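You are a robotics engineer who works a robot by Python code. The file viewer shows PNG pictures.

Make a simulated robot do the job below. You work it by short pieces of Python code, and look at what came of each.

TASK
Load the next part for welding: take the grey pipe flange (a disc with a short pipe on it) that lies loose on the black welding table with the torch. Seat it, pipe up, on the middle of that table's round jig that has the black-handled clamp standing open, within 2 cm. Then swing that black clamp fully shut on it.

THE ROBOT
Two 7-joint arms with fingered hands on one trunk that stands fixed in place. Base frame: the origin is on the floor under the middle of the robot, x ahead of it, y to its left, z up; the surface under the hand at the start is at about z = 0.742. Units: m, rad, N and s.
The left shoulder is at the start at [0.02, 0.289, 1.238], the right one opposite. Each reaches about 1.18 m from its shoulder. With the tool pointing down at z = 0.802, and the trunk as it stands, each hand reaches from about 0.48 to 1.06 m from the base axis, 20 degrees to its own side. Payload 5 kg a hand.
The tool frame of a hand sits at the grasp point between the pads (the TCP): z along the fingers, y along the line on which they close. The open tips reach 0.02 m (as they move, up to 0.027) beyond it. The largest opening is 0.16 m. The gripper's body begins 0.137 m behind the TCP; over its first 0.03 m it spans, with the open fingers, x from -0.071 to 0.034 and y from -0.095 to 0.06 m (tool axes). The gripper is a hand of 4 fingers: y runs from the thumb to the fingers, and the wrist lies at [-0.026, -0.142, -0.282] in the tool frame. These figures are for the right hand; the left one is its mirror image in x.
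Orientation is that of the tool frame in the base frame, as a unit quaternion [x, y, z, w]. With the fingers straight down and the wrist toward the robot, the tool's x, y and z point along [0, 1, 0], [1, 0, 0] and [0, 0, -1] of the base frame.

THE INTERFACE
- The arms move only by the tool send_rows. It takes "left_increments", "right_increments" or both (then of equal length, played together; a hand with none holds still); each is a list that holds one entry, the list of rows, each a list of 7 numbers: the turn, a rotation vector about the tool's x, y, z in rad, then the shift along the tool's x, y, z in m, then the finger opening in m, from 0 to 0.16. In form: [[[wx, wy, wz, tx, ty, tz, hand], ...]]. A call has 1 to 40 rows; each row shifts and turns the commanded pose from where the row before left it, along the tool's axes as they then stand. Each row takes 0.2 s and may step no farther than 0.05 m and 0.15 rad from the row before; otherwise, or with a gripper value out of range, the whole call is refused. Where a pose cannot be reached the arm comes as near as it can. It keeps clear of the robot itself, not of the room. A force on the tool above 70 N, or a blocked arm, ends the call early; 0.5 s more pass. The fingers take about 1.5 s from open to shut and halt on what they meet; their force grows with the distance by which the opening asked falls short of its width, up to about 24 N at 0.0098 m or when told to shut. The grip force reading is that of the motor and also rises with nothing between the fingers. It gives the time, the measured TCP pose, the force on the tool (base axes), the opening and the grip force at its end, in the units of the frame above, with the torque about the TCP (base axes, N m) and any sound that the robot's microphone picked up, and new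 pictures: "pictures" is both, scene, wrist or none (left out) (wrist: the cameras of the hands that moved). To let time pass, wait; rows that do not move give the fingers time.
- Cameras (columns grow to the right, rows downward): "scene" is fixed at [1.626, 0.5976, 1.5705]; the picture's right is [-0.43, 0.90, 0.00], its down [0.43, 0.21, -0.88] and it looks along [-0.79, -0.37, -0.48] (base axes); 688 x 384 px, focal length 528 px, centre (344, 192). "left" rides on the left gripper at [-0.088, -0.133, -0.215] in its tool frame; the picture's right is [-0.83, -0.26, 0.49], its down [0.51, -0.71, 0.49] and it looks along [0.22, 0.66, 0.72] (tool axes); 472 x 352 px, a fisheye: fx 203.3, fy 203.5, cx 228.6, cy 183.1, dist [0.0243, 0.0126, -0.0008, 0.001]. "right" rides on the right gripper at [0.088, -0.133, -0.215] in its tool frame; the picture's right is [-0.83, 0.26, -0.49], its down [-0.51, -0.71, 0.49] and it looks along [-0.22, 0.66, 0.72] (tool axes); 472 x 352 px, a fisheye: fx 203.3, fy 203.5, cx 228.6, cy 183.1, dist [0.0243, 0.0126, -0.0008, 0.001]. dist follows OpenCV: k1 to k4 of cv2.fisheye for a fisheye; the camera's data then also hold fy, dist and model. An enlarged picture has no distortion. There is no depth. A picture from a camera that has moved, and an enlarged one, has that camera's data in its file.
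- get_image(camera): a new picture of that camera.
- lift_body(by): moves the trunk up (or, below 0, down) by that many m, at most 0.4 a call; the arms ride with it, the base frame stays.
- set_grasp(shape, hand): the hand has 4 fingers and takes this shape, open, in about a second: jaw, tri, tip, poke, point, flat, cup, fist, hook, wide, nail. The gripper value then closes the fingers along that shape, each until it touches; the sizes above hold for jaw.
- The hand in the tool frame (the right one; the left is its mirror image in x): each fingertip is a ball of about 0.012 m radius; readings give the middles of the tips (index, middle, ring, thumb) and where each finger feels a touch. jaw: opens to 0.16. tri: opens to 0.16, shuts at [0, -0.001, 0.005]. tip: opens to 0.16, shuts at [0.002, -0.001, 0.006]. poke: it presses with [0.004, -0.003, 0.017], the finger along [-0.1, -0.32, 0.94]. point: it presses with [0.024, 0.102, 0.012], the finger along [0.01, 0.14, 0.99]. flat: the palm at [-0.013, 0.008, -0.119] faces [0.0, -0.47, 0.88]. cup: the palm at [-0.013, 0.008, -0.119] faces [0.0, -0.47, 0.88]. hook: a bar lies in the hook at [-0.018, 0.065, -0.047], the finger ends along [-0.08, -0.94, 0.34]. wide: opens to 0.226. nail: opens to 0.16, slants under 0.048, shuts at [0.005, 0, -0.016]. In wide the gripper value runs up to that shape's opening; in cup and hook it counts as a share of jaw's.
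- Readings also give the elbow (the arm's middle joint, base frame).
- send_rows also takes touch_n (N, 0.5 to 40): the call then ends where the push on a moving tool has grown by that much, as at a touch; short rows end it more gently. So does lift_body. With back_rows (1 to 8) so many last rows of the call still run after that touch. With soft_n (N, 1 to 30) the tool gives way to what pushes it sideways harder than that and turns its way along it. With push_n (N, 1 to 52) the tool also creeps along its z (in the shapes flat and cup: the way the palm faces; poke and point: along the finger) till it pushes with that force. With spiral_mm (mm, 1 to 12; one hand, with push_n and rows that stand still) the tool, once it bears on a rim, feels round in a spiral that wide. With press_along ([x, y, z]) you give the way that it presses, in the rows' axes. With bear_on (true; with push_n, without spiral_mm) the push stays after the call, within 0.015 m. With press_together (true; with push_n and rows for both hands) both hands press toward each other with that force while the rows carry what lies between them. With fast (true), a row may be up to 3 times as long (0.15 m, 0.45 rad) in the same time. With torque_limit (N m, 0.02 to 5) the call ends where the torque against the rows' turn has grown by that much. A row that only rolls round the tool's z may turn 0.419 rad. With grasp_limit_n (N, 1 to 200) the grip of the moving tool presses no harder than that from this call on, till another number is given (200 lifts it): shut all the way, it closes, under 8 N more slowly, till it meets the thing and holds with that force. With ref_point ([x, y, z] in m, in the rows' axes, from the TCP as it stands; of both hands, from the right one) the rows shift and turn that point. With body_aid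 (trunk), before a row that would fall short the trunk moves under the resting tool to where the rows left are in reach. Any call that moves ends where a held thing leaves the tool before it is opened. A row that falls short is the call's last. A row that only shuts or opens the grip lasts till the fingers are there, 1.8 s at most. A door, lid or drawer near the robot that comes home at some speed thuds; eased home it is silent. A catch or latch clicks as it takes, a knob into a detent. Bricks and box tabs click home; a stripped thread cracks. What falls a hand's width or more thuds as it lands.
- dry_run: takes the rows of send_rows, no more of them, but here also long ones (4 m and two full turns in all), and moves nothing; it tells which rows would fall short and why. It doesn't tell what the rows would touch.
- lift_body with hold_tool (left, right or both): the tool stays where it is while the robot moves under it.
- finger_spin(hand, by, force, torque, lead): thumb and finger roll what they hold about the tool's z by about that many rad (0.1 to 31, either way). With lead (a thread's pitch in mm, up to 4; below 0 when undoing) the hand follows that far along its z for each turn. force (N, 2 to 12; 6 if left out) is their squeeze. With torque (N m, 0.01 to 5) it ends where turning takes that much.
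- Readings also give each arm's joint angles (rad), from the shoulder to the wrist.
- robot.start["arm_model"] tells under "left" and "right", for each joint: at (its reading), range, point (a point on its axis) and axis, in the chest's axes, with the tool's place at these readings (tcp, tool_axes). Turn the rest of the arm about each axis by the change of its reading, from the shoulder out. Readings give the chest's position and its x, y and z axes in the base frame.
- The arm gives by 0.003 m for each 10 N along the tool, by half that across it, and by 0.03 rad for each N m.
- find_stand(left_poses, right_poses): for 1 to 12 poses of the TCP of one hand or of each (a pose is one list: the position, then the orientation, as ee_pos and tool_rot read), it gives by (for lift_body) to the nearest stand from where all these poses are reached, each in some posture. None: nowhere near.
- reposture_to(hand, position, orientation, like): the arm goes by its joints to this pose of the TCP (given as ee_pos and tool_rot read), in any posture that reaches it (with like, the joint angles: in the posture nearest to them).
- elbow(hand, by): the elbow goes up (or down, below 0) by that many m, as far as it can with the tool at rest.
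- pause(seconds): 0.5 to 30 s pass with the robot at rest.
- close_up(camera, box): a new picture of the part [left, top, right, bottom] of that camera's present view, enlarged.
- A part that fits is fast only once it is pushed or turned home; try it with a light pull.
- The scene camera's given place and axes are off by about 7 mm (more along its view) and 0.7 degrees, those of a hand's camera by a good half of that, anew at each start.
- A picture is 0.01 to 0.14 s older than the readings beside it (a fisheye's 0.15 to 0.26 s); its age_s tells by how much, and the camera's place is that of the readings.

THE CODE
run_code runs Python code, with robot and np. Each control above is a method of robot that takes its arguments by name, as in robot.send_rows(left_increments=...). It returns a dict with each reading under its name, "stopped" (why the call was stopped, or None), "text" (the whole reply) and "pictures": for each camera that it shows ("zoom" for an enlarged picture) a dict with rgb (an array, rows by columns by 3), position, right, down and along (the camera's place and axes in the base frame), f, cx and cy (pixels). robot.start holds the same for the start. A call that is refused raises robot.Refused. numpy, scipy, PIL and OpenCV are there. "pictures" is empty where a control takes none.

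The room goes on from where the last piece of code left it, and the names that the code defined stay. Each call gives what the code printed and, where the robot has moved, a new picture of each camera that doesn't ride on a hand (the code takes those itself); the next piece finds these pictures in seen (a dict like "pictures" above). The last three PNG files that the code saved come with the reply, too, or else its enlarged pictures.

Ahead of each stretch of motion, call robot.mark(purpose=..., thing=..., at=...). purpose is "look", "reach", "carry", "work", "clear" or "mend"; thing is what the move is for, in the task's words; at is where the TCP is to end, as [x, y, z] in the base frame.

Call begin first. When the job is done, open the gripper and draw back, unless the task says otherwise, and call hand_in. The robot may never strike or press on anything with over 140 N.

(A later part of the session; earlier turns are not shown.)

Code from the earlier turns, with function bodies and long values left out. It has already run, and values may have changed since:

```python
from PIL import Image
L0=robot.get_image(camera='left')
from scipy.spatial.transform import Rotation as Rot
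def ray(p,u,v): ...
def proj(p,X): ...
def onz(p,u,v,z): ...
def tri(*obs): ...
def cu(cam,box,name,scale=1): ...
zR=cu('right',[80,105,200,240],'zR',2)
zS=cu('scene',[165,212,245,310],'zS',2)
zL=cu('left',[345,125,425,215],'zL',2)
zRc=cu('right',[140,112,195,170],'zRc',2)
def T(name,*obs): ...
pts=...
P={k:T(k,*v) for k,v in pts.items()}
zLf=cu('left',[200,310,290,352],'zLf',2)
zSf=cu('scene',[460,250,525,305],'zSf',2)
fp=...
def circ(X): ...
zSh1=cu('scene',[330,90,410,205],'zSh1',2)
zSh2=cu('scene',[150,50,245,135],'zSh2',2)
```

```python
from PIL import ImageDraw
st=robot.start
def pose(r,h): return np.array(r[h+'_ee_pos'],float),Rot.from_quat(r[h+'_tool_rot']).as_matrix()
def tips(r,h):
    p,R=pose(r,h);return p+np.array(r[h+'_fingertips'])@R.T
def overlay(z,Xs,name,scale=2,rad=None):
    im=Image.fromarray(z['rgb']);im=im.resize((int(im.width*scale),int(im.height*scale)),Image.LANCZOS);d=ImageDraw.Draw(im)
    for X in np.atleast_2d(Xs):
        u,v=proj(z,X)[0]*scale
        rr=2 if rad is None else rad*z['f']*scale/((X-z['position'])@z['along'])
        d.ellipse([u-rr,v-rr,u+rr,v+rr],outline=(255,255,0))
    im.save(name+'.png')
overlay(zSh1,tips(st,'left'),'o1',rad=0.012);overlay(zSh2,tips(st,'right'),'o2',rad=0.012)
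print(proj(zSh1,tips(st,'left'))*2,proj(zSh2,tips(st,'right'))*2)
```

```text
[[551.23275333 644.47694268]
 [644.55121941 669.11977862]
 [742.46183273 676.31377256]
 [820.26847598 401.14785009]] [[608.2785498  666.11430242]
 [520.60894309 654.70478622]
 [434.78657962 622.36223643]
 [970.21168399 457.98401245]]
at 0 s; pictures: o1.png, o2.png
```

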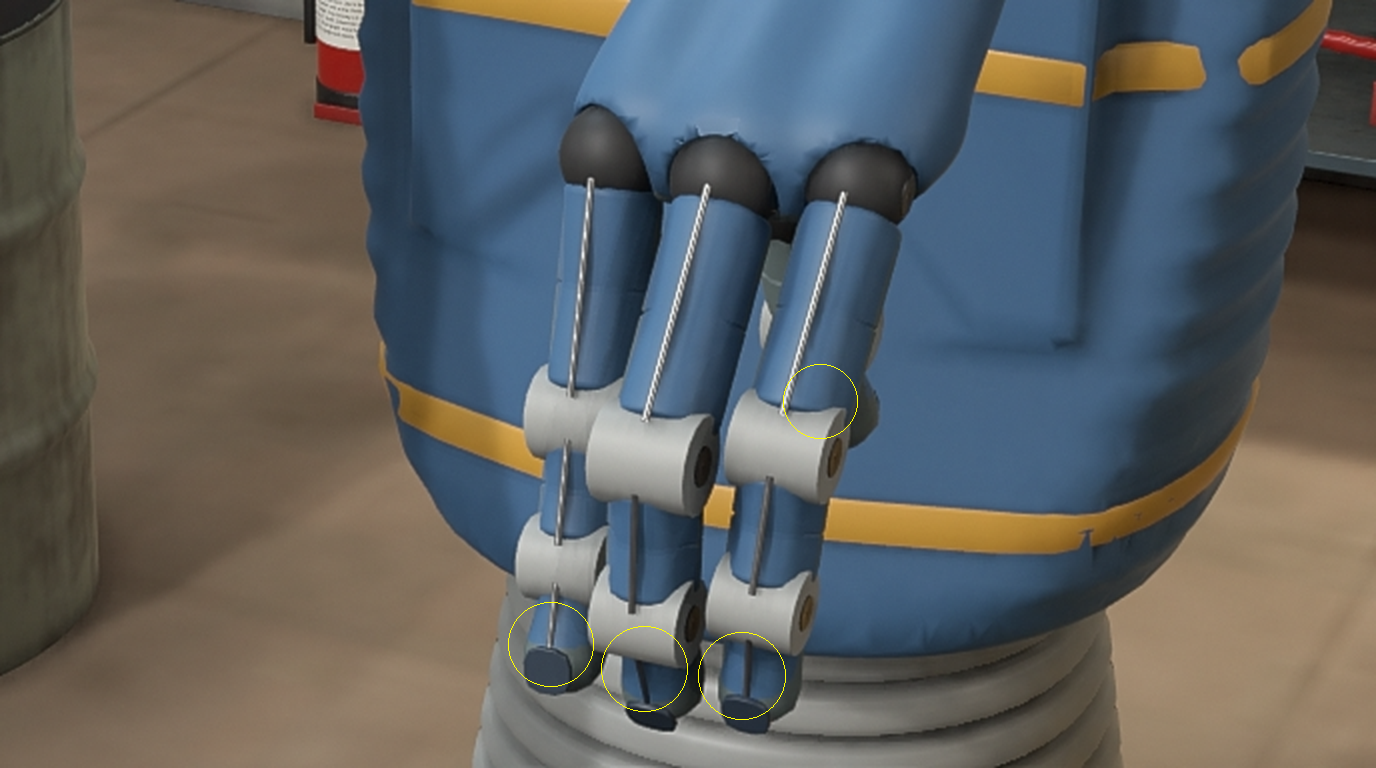

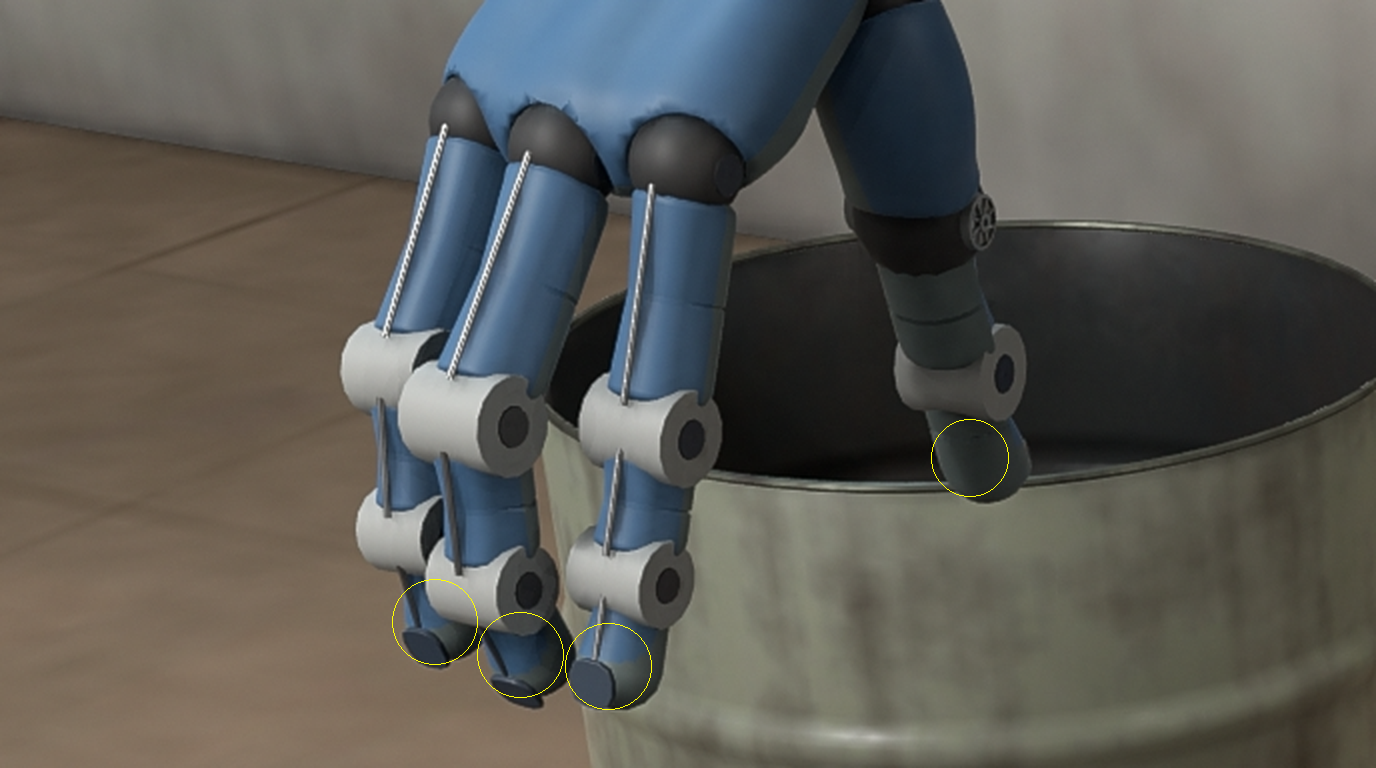

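```python
zS3=cu('scene',[30,270,220,384],'zS3',2)
zL3=cu('left',[300,70,390,160],'zL3',2)
zR3=cu('right',[155,75,240,195],'zR3',2)
```

```text
zS3 (384, 688, 3) 1776.9 1081.7 -262.7
zL3 (472, 472, 3) 626.3 -229.9 518.6
zR3 (472, 472, 3) 704.3 360.3 428.9
at 0 s; pictures: zS3.png, zL3.png, zR3.png
```

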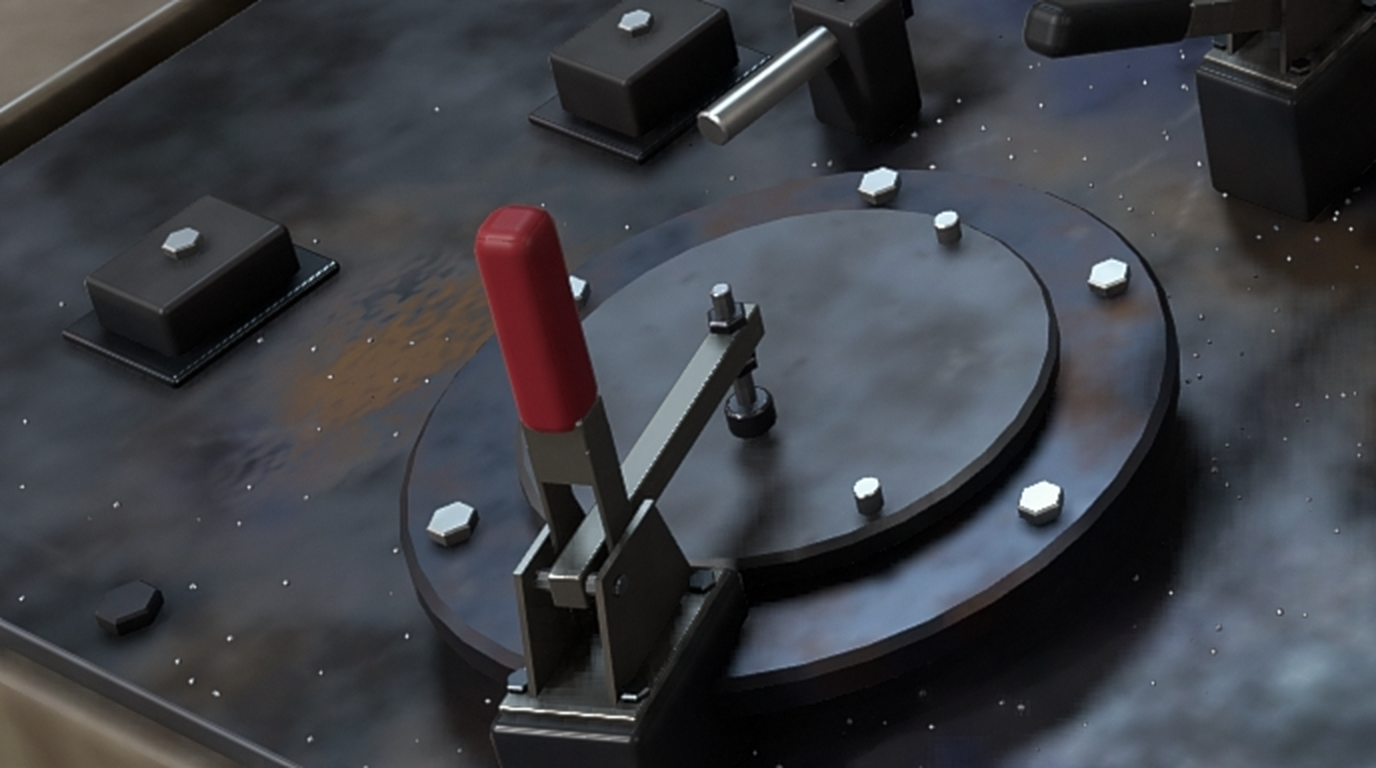

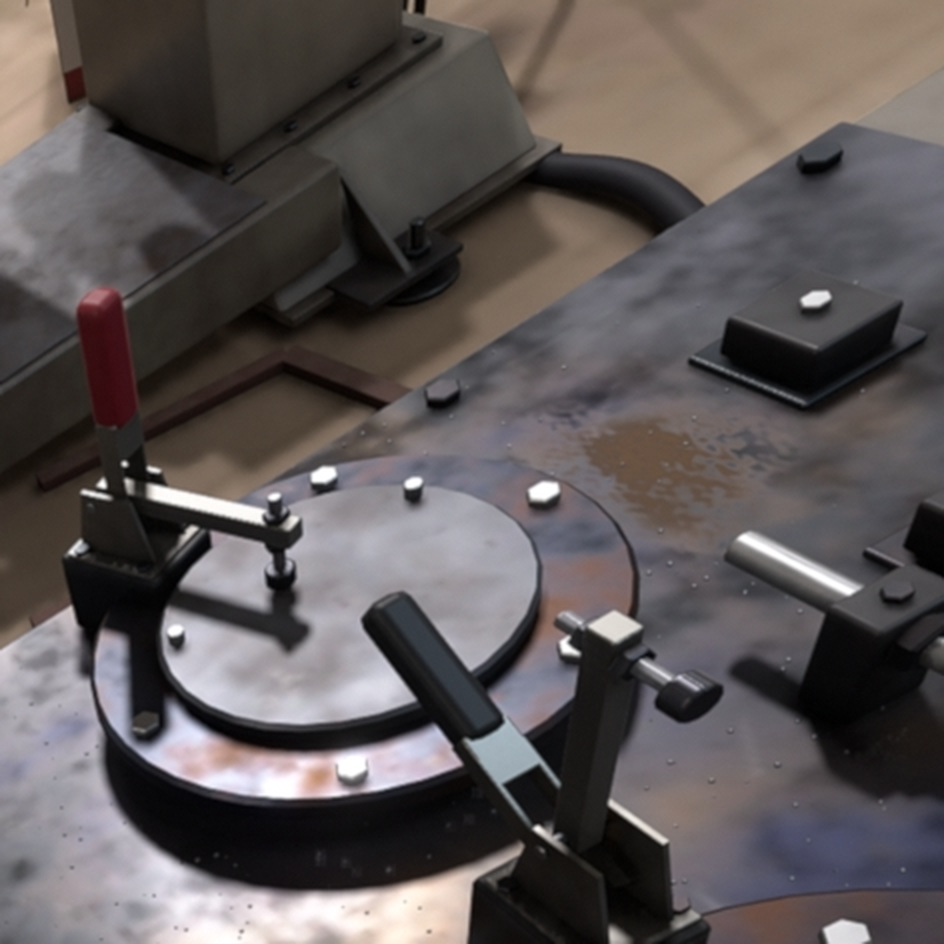

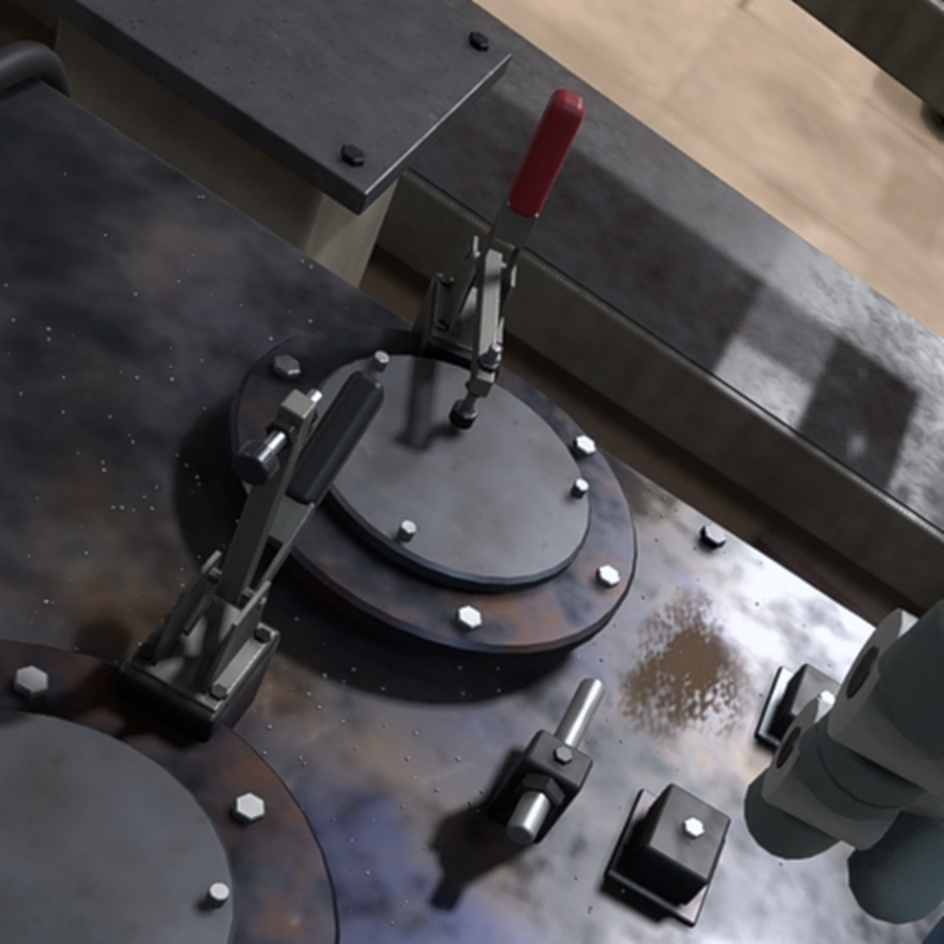

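```python
from scipy.optimize import least_squares
def tag(z,c): z['cam']=c;return z
for z in (zS,zSf,zS3,zSh1,zSh2): tag(z,'scene')
for z in (zL,zLf,zL3): tag(z,'left')
for z in (zR,zRc,zR3): tag(z,'right')
OBS=dict(pts);OBS.update(fp)
OBS.pop('pad');OBS.pop('hend')
OBS.update({
'j2p1':[(zS3,868,488),(zL3,176,632),(zR3,381,358)],
'j2p2':[(zS3,947,220),(zR3,407,527)],
'j2p3':[(zL3,413,484),(zR3,581,486)],
'j2h1':[(zS3,1041,495),(zL3,146,720),(zR3,287,364)],
'j2h2':[(zS3,1108,271),(zL3,352,765)],
'j2h3':[(zS3,880,180),(zR3,470,615)],
'j2h4':[(zL3,543,490),(zR3,609,574)],
'j2h5':[(zS3,452,517),(zL3,324,474),(zR3,585,443)],
'blk1':[(zS3,635,18),(zL,676,54),(zR3,694,826)],
'blk2':[(zS3,181,238),(zL3,815,298)],
'tb':[(zS3,128,600),(zL3,443,388),(zR3,713,534)],
'stop':[(zS,241,439),(zL,544,152),(zR3,564,753)],
'spin':[(zS3,721,290),(zL3,275,497)],
})
KNOWN=[(zSh1,X,uv) for X,uv in zip(tips(st,'left'),[(566,651),(662,677),(760,682),(838,407)])]+[(zSh2,X,uv) for X,uv in zip(tips(st,'right'),[(622,668),(535,660),(448,624),(987,459)])]
def corr(z,D):
    d=D[z['cam']];M=np.stack([z['right'],z['down'],z['along']],1)
    U,_,Vt=np.linalg.svd(M);M=U@Vt
    M2=M@Rot.from_rotvec(d[3:]).as_matrix()
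    q=dict(z);q['position']=z['position']+M@d[:3];q['right'],q['down'],q['along']=M2.T;return q
CAMS=['scene','left','right']
def BA(OBS,KNOWN,extra=None):
    names=list(OBS);X0=[tri(*[(p,u/2,v/2) for p,u,v in OBS[n]])[0] for n in names]
    def res(x):
        D={c:x[6*i:6*i+6] for i,c in enumerate(CAMS)};Xs=dict(zip(names,x[18:].reshape(-1,3)));r=[]
        r+=list(D['scene']/np.array([.004,.004,.008,.007,.007,.007]))
        for c in CAMS[1:]: r+=list(D[c]/np.array([.0025,.0025,.004,.004,.004,.004]))
        cache={}
        def C(z):
            if id(z) not in cache: cache[id(z)]=corr(z,D)
            return cache[id(z)]
        for n in names:
            for z,u,v in OBS[n]:
                q=C(z);dist=(Xs[n]-q['position'])@q['along']
                r+=list((proj(q,Xs[n])[0]-[u/2,v/2])/max(0.7,0.0005*z['f']/dist))
        for z,X,uv in KNOWN:
            q=C(z);dist=(X-q['position'])@q['along']
            r+=list((proj(q,X)[0]-np.array(uv)/2)/(0.002*z['f']/dist))
        zz=[Xs[k][2] for k in ('A','B','C')];r+=list((zz-np.mean(zz))/0.0005)
        zz=[Xs['H%d'%i][2] for i in range(1,7)];r+=list((zz-np.mean(zz))/0.0005)
        if extra: r+=list(extra(Xs))
        return np.array(r)
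    sol=least_squares(res,np.r_[np.zeros(18),np.ravel(X0)],loss='soft_l1',x_scale=0.001)
    D={c:sol.x[6*i:6*i+6] for i,c in enumerate(CAMS)}
    cov=np.linalg.inv(sol.jac.T@sol.jac);sd=np.sqrt(np.diag(cov))
    print('cost',sol.cost,'n',len(sol.fun),'max',np.abs(sol.fun).max())
    return D,dict(zip(names,sol.x[18:].reshape(-1,3))),dict(zip(names,sd[18:].reshape(-1,3)))
D,Q,SD=BA(OBS,KNOWN)
for c in D: print(c,D[c].round(4))
for k in Q: print(k,Q[k].round(4),SD[k].round(4))
print('pins',circ([Q[k] for k in 'ABC']),'hex',circ([Q['H%d'%i] for i in range(1,7)]))
```

```text
cost 9.697251611509246 n 181 max 1.4205628959278398
scene [-0.0015 -0.0011  0.0057  0.0008 -0.0027 -0.0036]
left [ 0.0006  0.003  -0.0037 -0.0011  0.0029  0.0008]
right [-0.0003 -0.0026 -0.0019 -0.0007 -0.0006  0.0057]
A [ 0.7436 -0.0465  0.7998] [0.0023 0.0017 0.0022]
B [ 0.7446 -0.1716  0.8   ] [0.0023 0.0021 0.0022]
C [ 0.6412 -0.1092  0.8   ] [0.0025 0.0019 0.0022]
H1 [ 0.7993 -0.0615  0.7863] [0.0022 0.0018 0.0022]
H2 [ 0.714  -0.0095  0.7862] [0.0023 0.0017 0.0022]
H3 [ 0.7968 -0.1615  0.7864] [0.0023 0.0021 0.0023]
H4 [ 0.7093 -0.2089  0.7864] [0.0024 0.0022 0.0023]
H5 [ 0.6238 -0.1571  0.7863] [0.0026 0.002  0.0023]
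H6 [ 0.6263 -0.0572  0.7859] [0.0026 0.0018 0.0023]
armtop [ 0.8586 -0.1091  0.9384] [0.002  0.0018 0.0018]
piv [ 0.8588 -0.0959  0.8328] [0.0021 0.0019 0.0022]
h1 [0.5571 0.4478 0.7469] [0.0028 0.0021 0.0025]
h2 [0.5497 0.5181 0.7468] [0.0029 0.0023 0.0025]
tack [0.541  0.481  0.7485] [0.0029 0.0022 0.0025]
pinJ [0.6265 0.475  0.7681] [0.0027 0.0021 0.0024]
j2p1 [ 1.0827 -0.0869  0.8   ] [0.0022 0.0021 0.0024]
j2p2 [ 0.9806 -0.1492  0.8004] [0.0021 0.0022 0.0024]
j2p3 [ 1.0847 -0.2122  0.7995] [0.0026 0.0026 0.0028]
j2h1 [ 1.053  -0.0501  0.7866] [0.0022 0.002  0.0024]
j2h2 [ 0.966  -0.0977  0.7869] [0.0021 0.002  0.0024]
j2h3 [ 0.9635 -0.1971  0.787 ] [0.0021 0.0023 0.0024]
j2h4 [ 1.0494 -0.2497  0.7864] [0.0025 0.0027 0.0028]
j2h5 [ 1.1362 -0.2018  0.787 ] [0.0022 0.0025 0.0025]
blk1 [ 0.9262 -0.3491  0.7785] [0.0021 0.0028 0.0025]
blk2 [ 1.0761 -0.3992  0.7737] [0.0021 0.0032 0.0027]
tb [ 1.1806 -0.2998  0.7503] [0.0022 0.003  0.0028]
stop [ 0.9015 -0.2692  0.8022] [0.0021 0.0025 0.0023]
spin [ 1.076  -0.1386  0.8512] [0.0021 0.0022 0.0022]
pins (array([ 0.7116, -0.1093]), np.float64(0.0704), np.float64(0.0)) hex (array([ 0.7116, -0.1093]), np.float64(0.0999), np.float64(0.00011))
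at 0 s; pictures: none, as the robot has not moved
```

```python
def T2(name,*obs):
    X,r=tri(*[(corr(p,D),u/2,v/2) for p,u,v in obs]);print(name,X.round(4),r);return X
def OZ(z,uvs,zz,s=2): 
    q=corr(z,D);return np.array([onz(q,u/s,v/s,zz) for u,v in uvs])
T2('hend',*pts['hend']);T2('pad',*pts['pad'])
for z in (0.747,0.748):
    print(z,'disc',circ(OZ(zSf,[(323,385),(345,315),(420,248),(560,213),(400,520),(520,612),(700,664),(820,668),(1074,500),(930,303)],z)),
      'holes',circ(OZ(zSf,[(467,506),(883,594),(517,275),(915,356)],z)),
      'L',circ(OZ(zLf,[(370,552),(280,592),(222,680),(193,830),(198,930),(460,582),(540,660),(600,790),(628,920)],z)))
for z in (0.80,0.802,0.804):
    print(z,'top',circ(OZ(zSf,[(615,165),(650,123),(720,111),(800,128),(862,195),(830,240),(760,252),(670,227)],z)),
    circ(OZ(zLf,[(285,836),(250,860),(225,925),(330,855),(360,900),(371,940)],z)))
zSp=cu('scene',[205,220,290,275],'zSp',2)
zSc=cu('scene',[170,245,235,300],'zSc',2)
zRp=cu('right',[100,158,166,218],'zRp',2)
for z,c in ((zSp,'scene'),(zSc,'scene'),(zRp,'right')): tag(z,c)
```

```text
hend [ 0.9625 -0.1099  0.8786] [0.0008, 0.0013, 0.001]
pad [ 0.8269 -0.1092  0.9295] [0.0006, 0.0011, 0.0005]
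0.747 disc (array([0.5188, 0.4793]), np.float64(0.0647), np.float64(0.00067)) holes (array([0.5187, 0.4792]), np.float64(0.05), np.float64(0.0)) L (array([0.5183, 0.4792]), np.float64(0.0647), np.float64(0.0002))
0.748 disc (array([0.5202, 0.4795]), np.float64(0.0646), np.float64(0.00067)) holes (array([0.52  , 0.4793]), np.float64(0.0499), np.float64(0.0)) L (array([0.5185, 0.4786]), np.float64(0.0645), np.float64(0.0002))
0.8 top (array([0.516 , 0.4793]), np.float64(0.0208), np.float64(0.00027)) (array([0.5174, 0.4806]), np.float64(0.0212), np.float64(0.00017))
0.802 top (array([0.5189, 0.4796]), np.float64(0.0207), np.float64(0.00027)) (array([0.5177, 0.4794]), np.float64(0.0212), np.float64(0.00017))
0.804 top (array([0.5218, 0.4799]), np.float64(0.0207), np.float64(0.00027)) (array([0.518 , 0.4781]), np.float64(0.0211), np.float64(0.00017))
zSp (384, 688, 3) 3683.0 1017.7 -195.5
zSc (384, 688, 3) 3683.0 1331.9 -370.0
zRp (472, 472, 3) 1144.4 835.1 203.4
at 0 s; pictures: zSp.png, zSc.png, zRp.png
```

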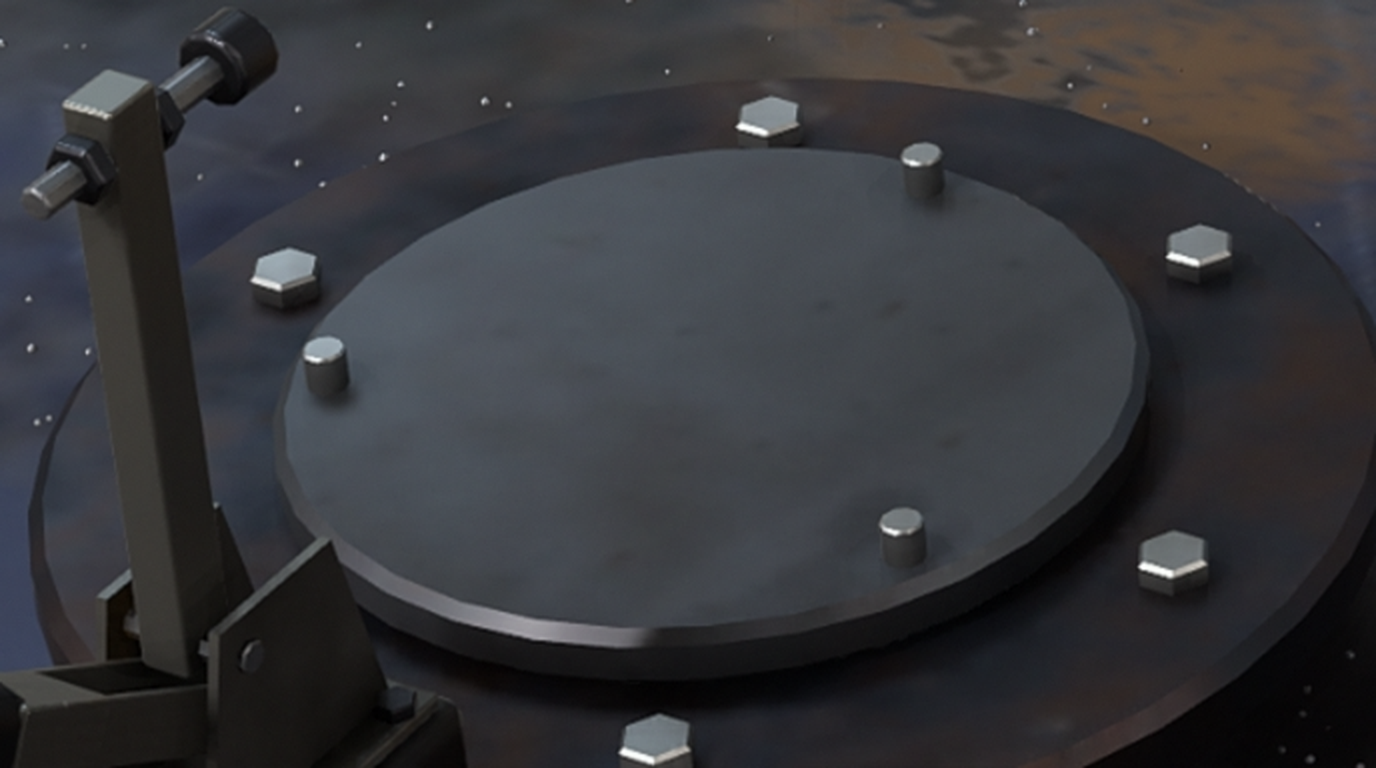

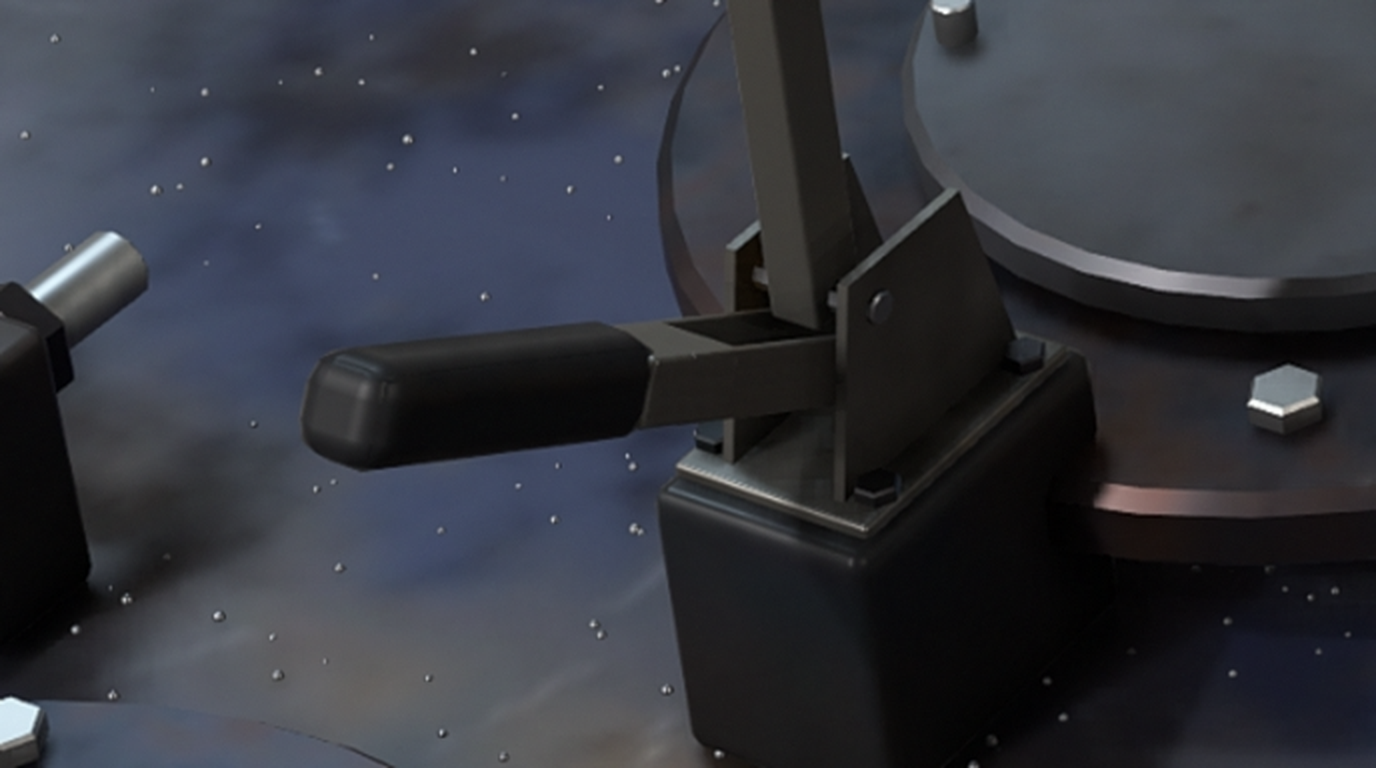

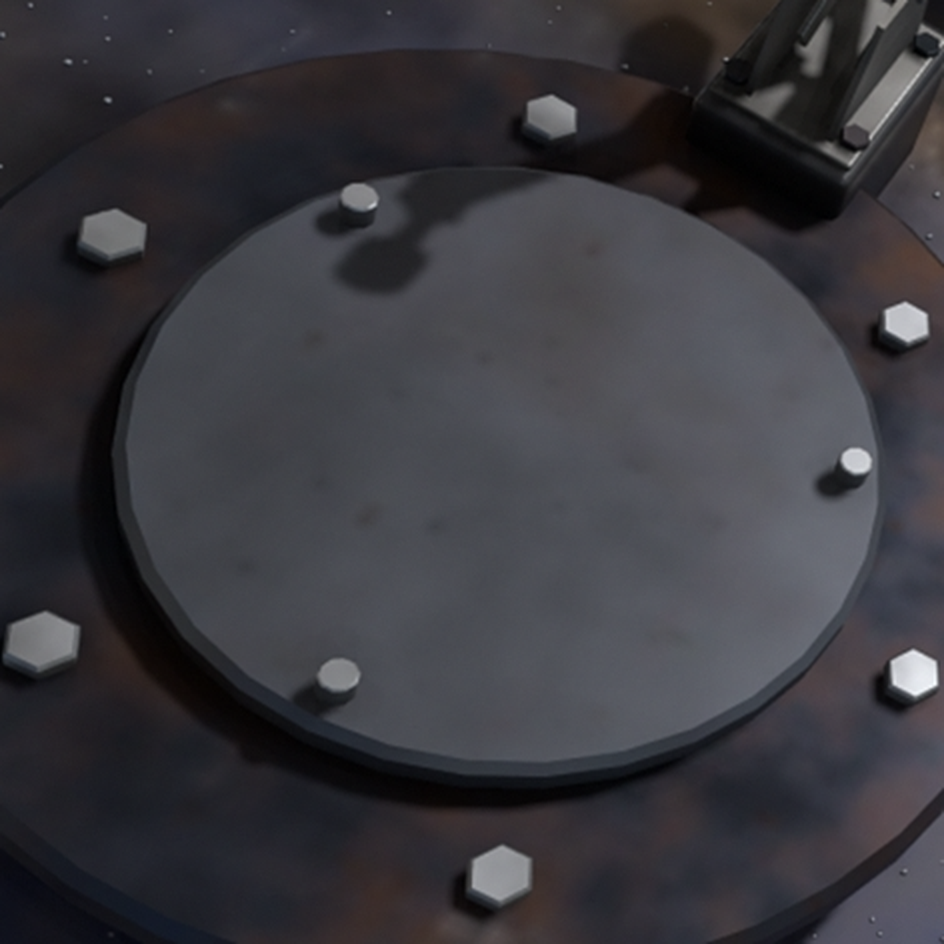

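```python
J=np.array([0.7116,-0.1093]);J2=circ([Q['j2h%d'%i] for i in range(1,6)]);print(J2);J2=J2[0]
rt=T2('redtop',(zS3,513,220),(zL3,100,296),(zR3,569,98));rb=T2('redbot',(zS3,560,412),(zL3,116,415),(zR3,525,205))
print(rt[:2]-J2,rb[:2]-J2,Q['spin'][:2]-J2)
def ony(z,u,v,y):
    o,d=ray(corr(z,D),u/2,v/2);return (o+d*(y-o[1])/d[1]).round(4)
print('end',ony(zSc,335,405,-0.1093))
print('strap top edge',ony(zSc,655,360,-0.1093+0.009),ony(zSc,835,337,-0.1093+0.009))
print('strap low edge',ony(zSc,643,428,-0.1093+0.009),ony(zSc,835,405,-0.1093+0.009))
print('L strap top', ony(zL,122,305,-0.1093+0.009),ony(zL,187,387,-0.1093+0.009))
print('cheek',ony(zSc,955,190,-0.1093+0.012),ony(zSc,845,283,-0.1093+0.012),ony(zSc,845,497,-0.1093+0.012),ony(zSc,1012,340,-0.1093+0.012))
print('red pivot',ony(zS3,619,585,J2[1]+0.0135+0.0115)-np.r_[J2,0])
zS4=cu('scene',[380,262,530,355],'zS4',2);tag(zS4,'scene')
zS5=cu('scene',[75,290,165,384],'zS5',2);tag(zS5,'scene')
```

```text
(array([ 1.0511, -0.1498]), np.float64(0.0998), np.float64(0.00011))
redtop [ 1.1519 -0.1107  0.9469] [0.0003, 0.0006, 0.0006]
redbot [ 1.1548 -0.111   0.8817] [0.0007, 0.0006, 0.0011]
[0.10075323 0.0390612 ] [0.10372624 0.03883375] [0.02492388 0.01117398]
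end [ 0.9646 -0.1093  0.8809]
strap top edge [ 0.9064 -0.1003  0.8526] [ 0.8651 -0.1003  0.8291]
strap low edge [ 0.9114 -0.1003  0.8425] [ 0.8675 -0.1003  0.8167]
L strap top [ 0.9042 -0.1003  0.851 ] [ 0.8687 -0.1003  0.8323]
cheek [ 0.8349 -0.0973  0.8401] [ 0.8643 -0.0973  0.8405] [ 0.8715 -0.0973  0.8015] [ 0.8257 -0.0973  0.8027]
red pivot [0.091 0.025 0.799]
zS4 (384, 688, 3) 2178.1 -114.3 -289.0
zS5 (384, 688, 3) 2155.0 1259.1 -400.3
at 0 s; pictures: zS4.png, zS5.png
```

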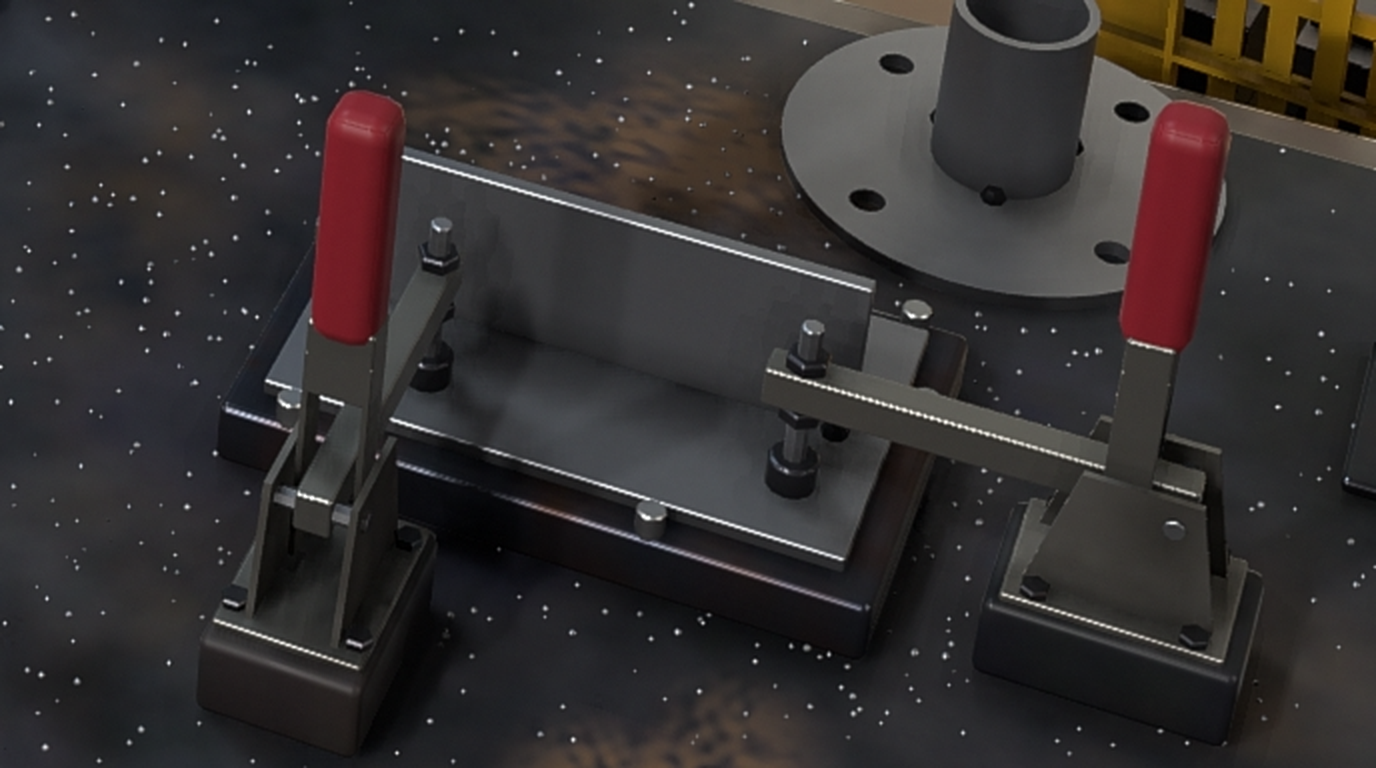

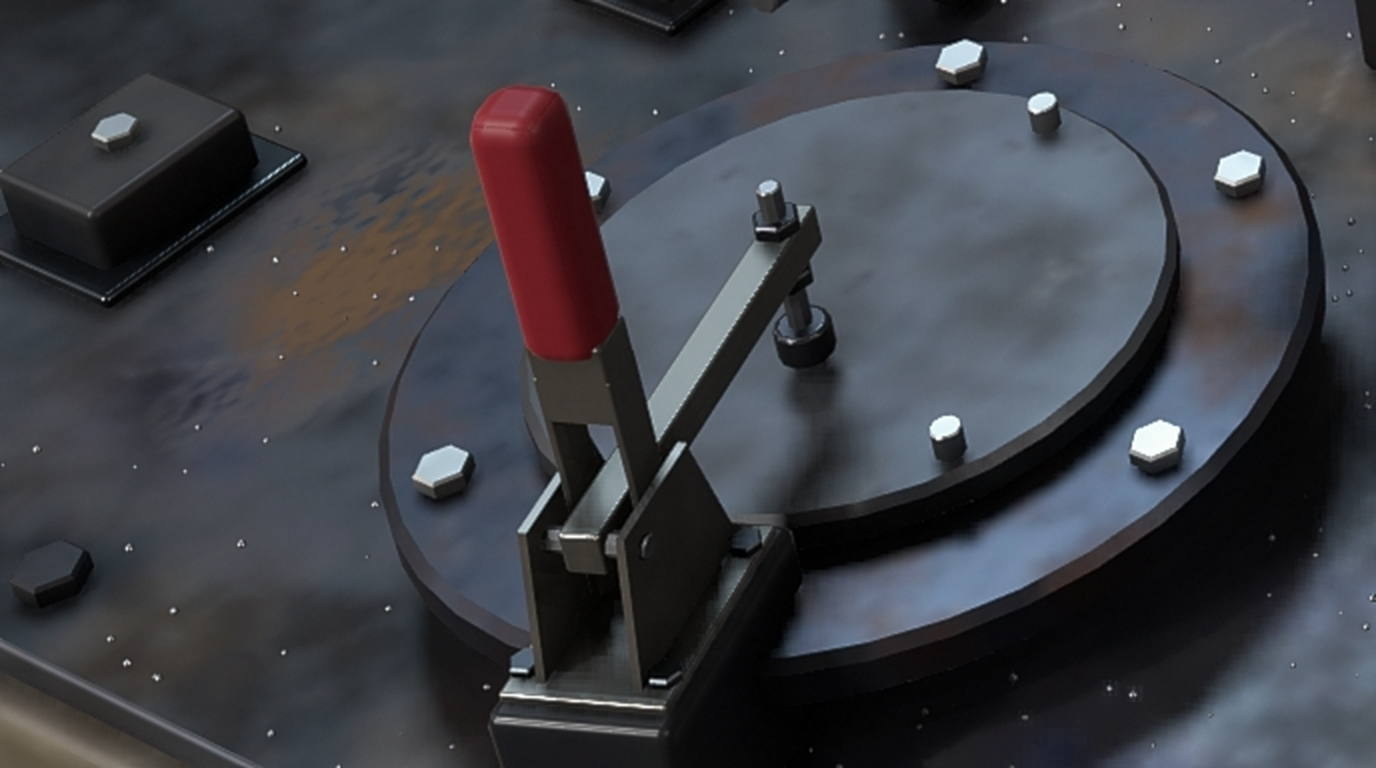

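```python
from scipy.interpolate import CubicSpline, PchipInterpolator
from scipy.spatial.transform import Slerp
R0m=np.array([[0,1,0],[1,0,0],[0,0,-1.]]).T
def ori(yaw=0,tilt=0):
    # yaw about base z, then tilt forward (tool z toward +x) about base -y
    return Rot.from_euler('y',-tilt,degrees=True).as_matrix()@Rot.from_euler('z',yaw,degrees=True).as_matrix()@R0m
def quat(R): return Rot.from_matrix(R).as_quat().round(5).tolist()
def torows(p,R,poses):
    rows=[]
    for p2,R2,o in poses:
        w=Rot.from_matrix(R.T@R2).as_rotvec();t=R.T@(p2-p)
        rows.append([float(v) for v in (*w,*t,o)]);p,R=p2,R2
    return rows
def path(p0,R0,o0,way,R1,o1,n,rs=(0,1),os_=(0,1)):
    W=np.array([p0]+list(way),float);s=np.r_[0,np.cumsum(np.linalg.norm(np.diff(W,axis=0),axis=1))]
    f=PchipInterpolator(s/s[-1],W) if len(W)>2 else (lambda u: W[0]+u*(W[1]-W[0]))
    sl=Slerp([0,1],Rot.from_matrix([R0,R1]));out=[]
    t=(np.arange(n)+.5)/n;v=np.minimum(1,np.minimum(t,1-t)/0.25+0.1);u=np.cumsum(v)/v.sum()
    for x in u:
        x=min(x,1.);a=np.clip((x-rs[0])/(rs[1]-rs[0]),0,1);b=np.clip((x-os_[0])/(os_[1]-os_[0]),0,1)
        out.append((np.array(f(x)),sl(a).as_matrix(),o0+(o1-o0)*b))
    return out
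def chk(rows):
    r=np.array(rows);print('rows',len(r),'max step',np.linalg.norm(r[:,3:6],axis=1).max().round(4),'max turn',np.linalg.norm(r[:,:3],axis=1).max().round(3))
pL,RL=pose(st,'left');pR,RR=pose(st,'right')
F=np.array([0.5185,0.4792])
pg=np.array([F[0]-0.0007,F[1]-0.004,0.782])
ps=path(pL,RL,0.16,[pg+[0.04,-0.045,0.19],pg+[0,0,0.085]],ori(0),0.085,13)
rows=torows(pL,RL,ps);chk(rows)
more=[(pg,ori(0),0.085),(pg+[0,0,0.13],ori(0),0.04),(np.array([0.62,0.15,0.92]),ori(-10),0.04),(np.array([0.711,-0.113,0.88]),ori(-15),0.04),(np.array([0.711,-0.113,0.832]),ori(-15),0.04)]
print(robot.dry_run(left_increments=[torows(pL,RL,ps+more)])['text'])
for n,uv in dict(MCP=(728,175),PIP=(690,438),DIP=(668,582)).items():
    X=ony(zSh2,*uv,pR[1]+0.011+0.012);print(n,(RR.T@(X-pR)).round(3))
print('red handles',[T2('r',(zS4,*a),b) for a,b in [((1192,112),(tag(L0['pictures']['left'],'left'),336,611))]])
```

```text
rows 13 max step 0.0426 max turn 0.0
every row is in reach
left fingertips at the last pose, as now bent (base frame): [[0.794, -0.147, 0.83], [0.803, -0.118, 0.829], [0.811, -0.091, 0.835], [0.619, -0.089, 0.832]]
MCP [ 0.023  0.036 -0.121]
PIP [ 0.023  0.065 -0.055]
DIP [ 0.023  0.082 -0.019]
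r [0.7103 0.5413 0.9173] [0.0002, 0.0002]
red handles [array([0.71025494, 0.54127115, 0.91731253])]
at 0 s; pictures: scene
```

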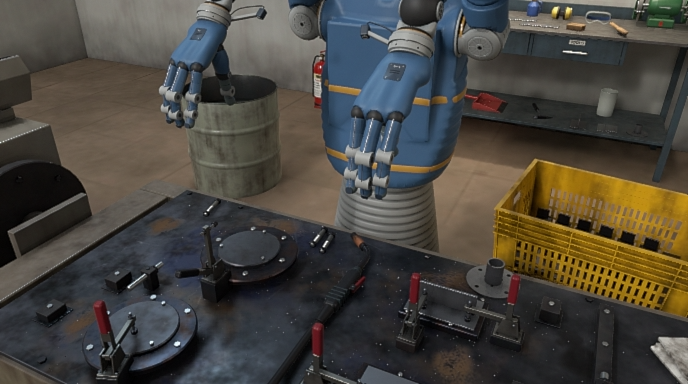

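```python
def show(r,h):
    print({k:r[k] for k in r if k.startswith(h) or k in('stopped','clock')})
robot.mark(purpose='reach',thing='grey pipe flange',at=pg.round(4).tolist())
r=robot.send_rows(left_increments=[rows],pictures='wrist');show(r,'left')
cL=ps[-1]
p=tag(r['pictures']['left'],'left');Image.fromarray(p['rgb']).resize((944,704),Image.LANCZOS).save('l1.png')
uv=proj(p,[F[0],F[1],0.77])[0];print(uv)
zL5=tag(cu('left',[int(uv[0]-48),int(uv[1]-48),int(uv[0]+48),int(uv[1]+48)],'zL5',2),'left')
def ring(c,z,rad,n=36): 
    a=np.arange(n)*2*np.pi/n;return np.c_[c[0]+rad*np.cos(a),c[1]+rad*np.sin(a),np.full(n,z)]
overlay(corr(zL5,D),np.r_[ring(F,0.747,0.065),ring(F,0.802,0.021),[Q['h1'],Q['h2']]],'o1')
```

```text
{'stopped': None, 'clock': 3.9, 'left_ee_pos': [0.5169, 0.4757, 0.8702], 'left_tool_rot': [0.707, 0.708, 0.0, -0.001], 'left_ft_force': [-0.6, -0.4, -0.1], 'left_wrist_torque': [0.01, -0.01, 0.0], 'left_opening': 0.0848, 'left_finger_force': 0.0, 'left_shape': 'jaw', 'left_fingertips': [[-0.0108, 0.0543, 0.0062], [0.0191, 0.0551, 0.0058], [0.048, 0.055, 0.0003], [0.0, -0.0557, 0.0051]], 'left_joint angles': [2.609, 0.536, -0.358, 2.299, -0.358, 0.417, -0.291], 'left_elbow': [0.2405, 0.5287, 1.5512], "left joints allow a turn about the tool's z of": [3.665, -1.222]}
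[253.20711635 246.12214922]
zL5 (472, 472, 3) 852.3 115.9 -63.0
at 4 s; pictures: scene, l1.png, zL5.png, o1.png
```

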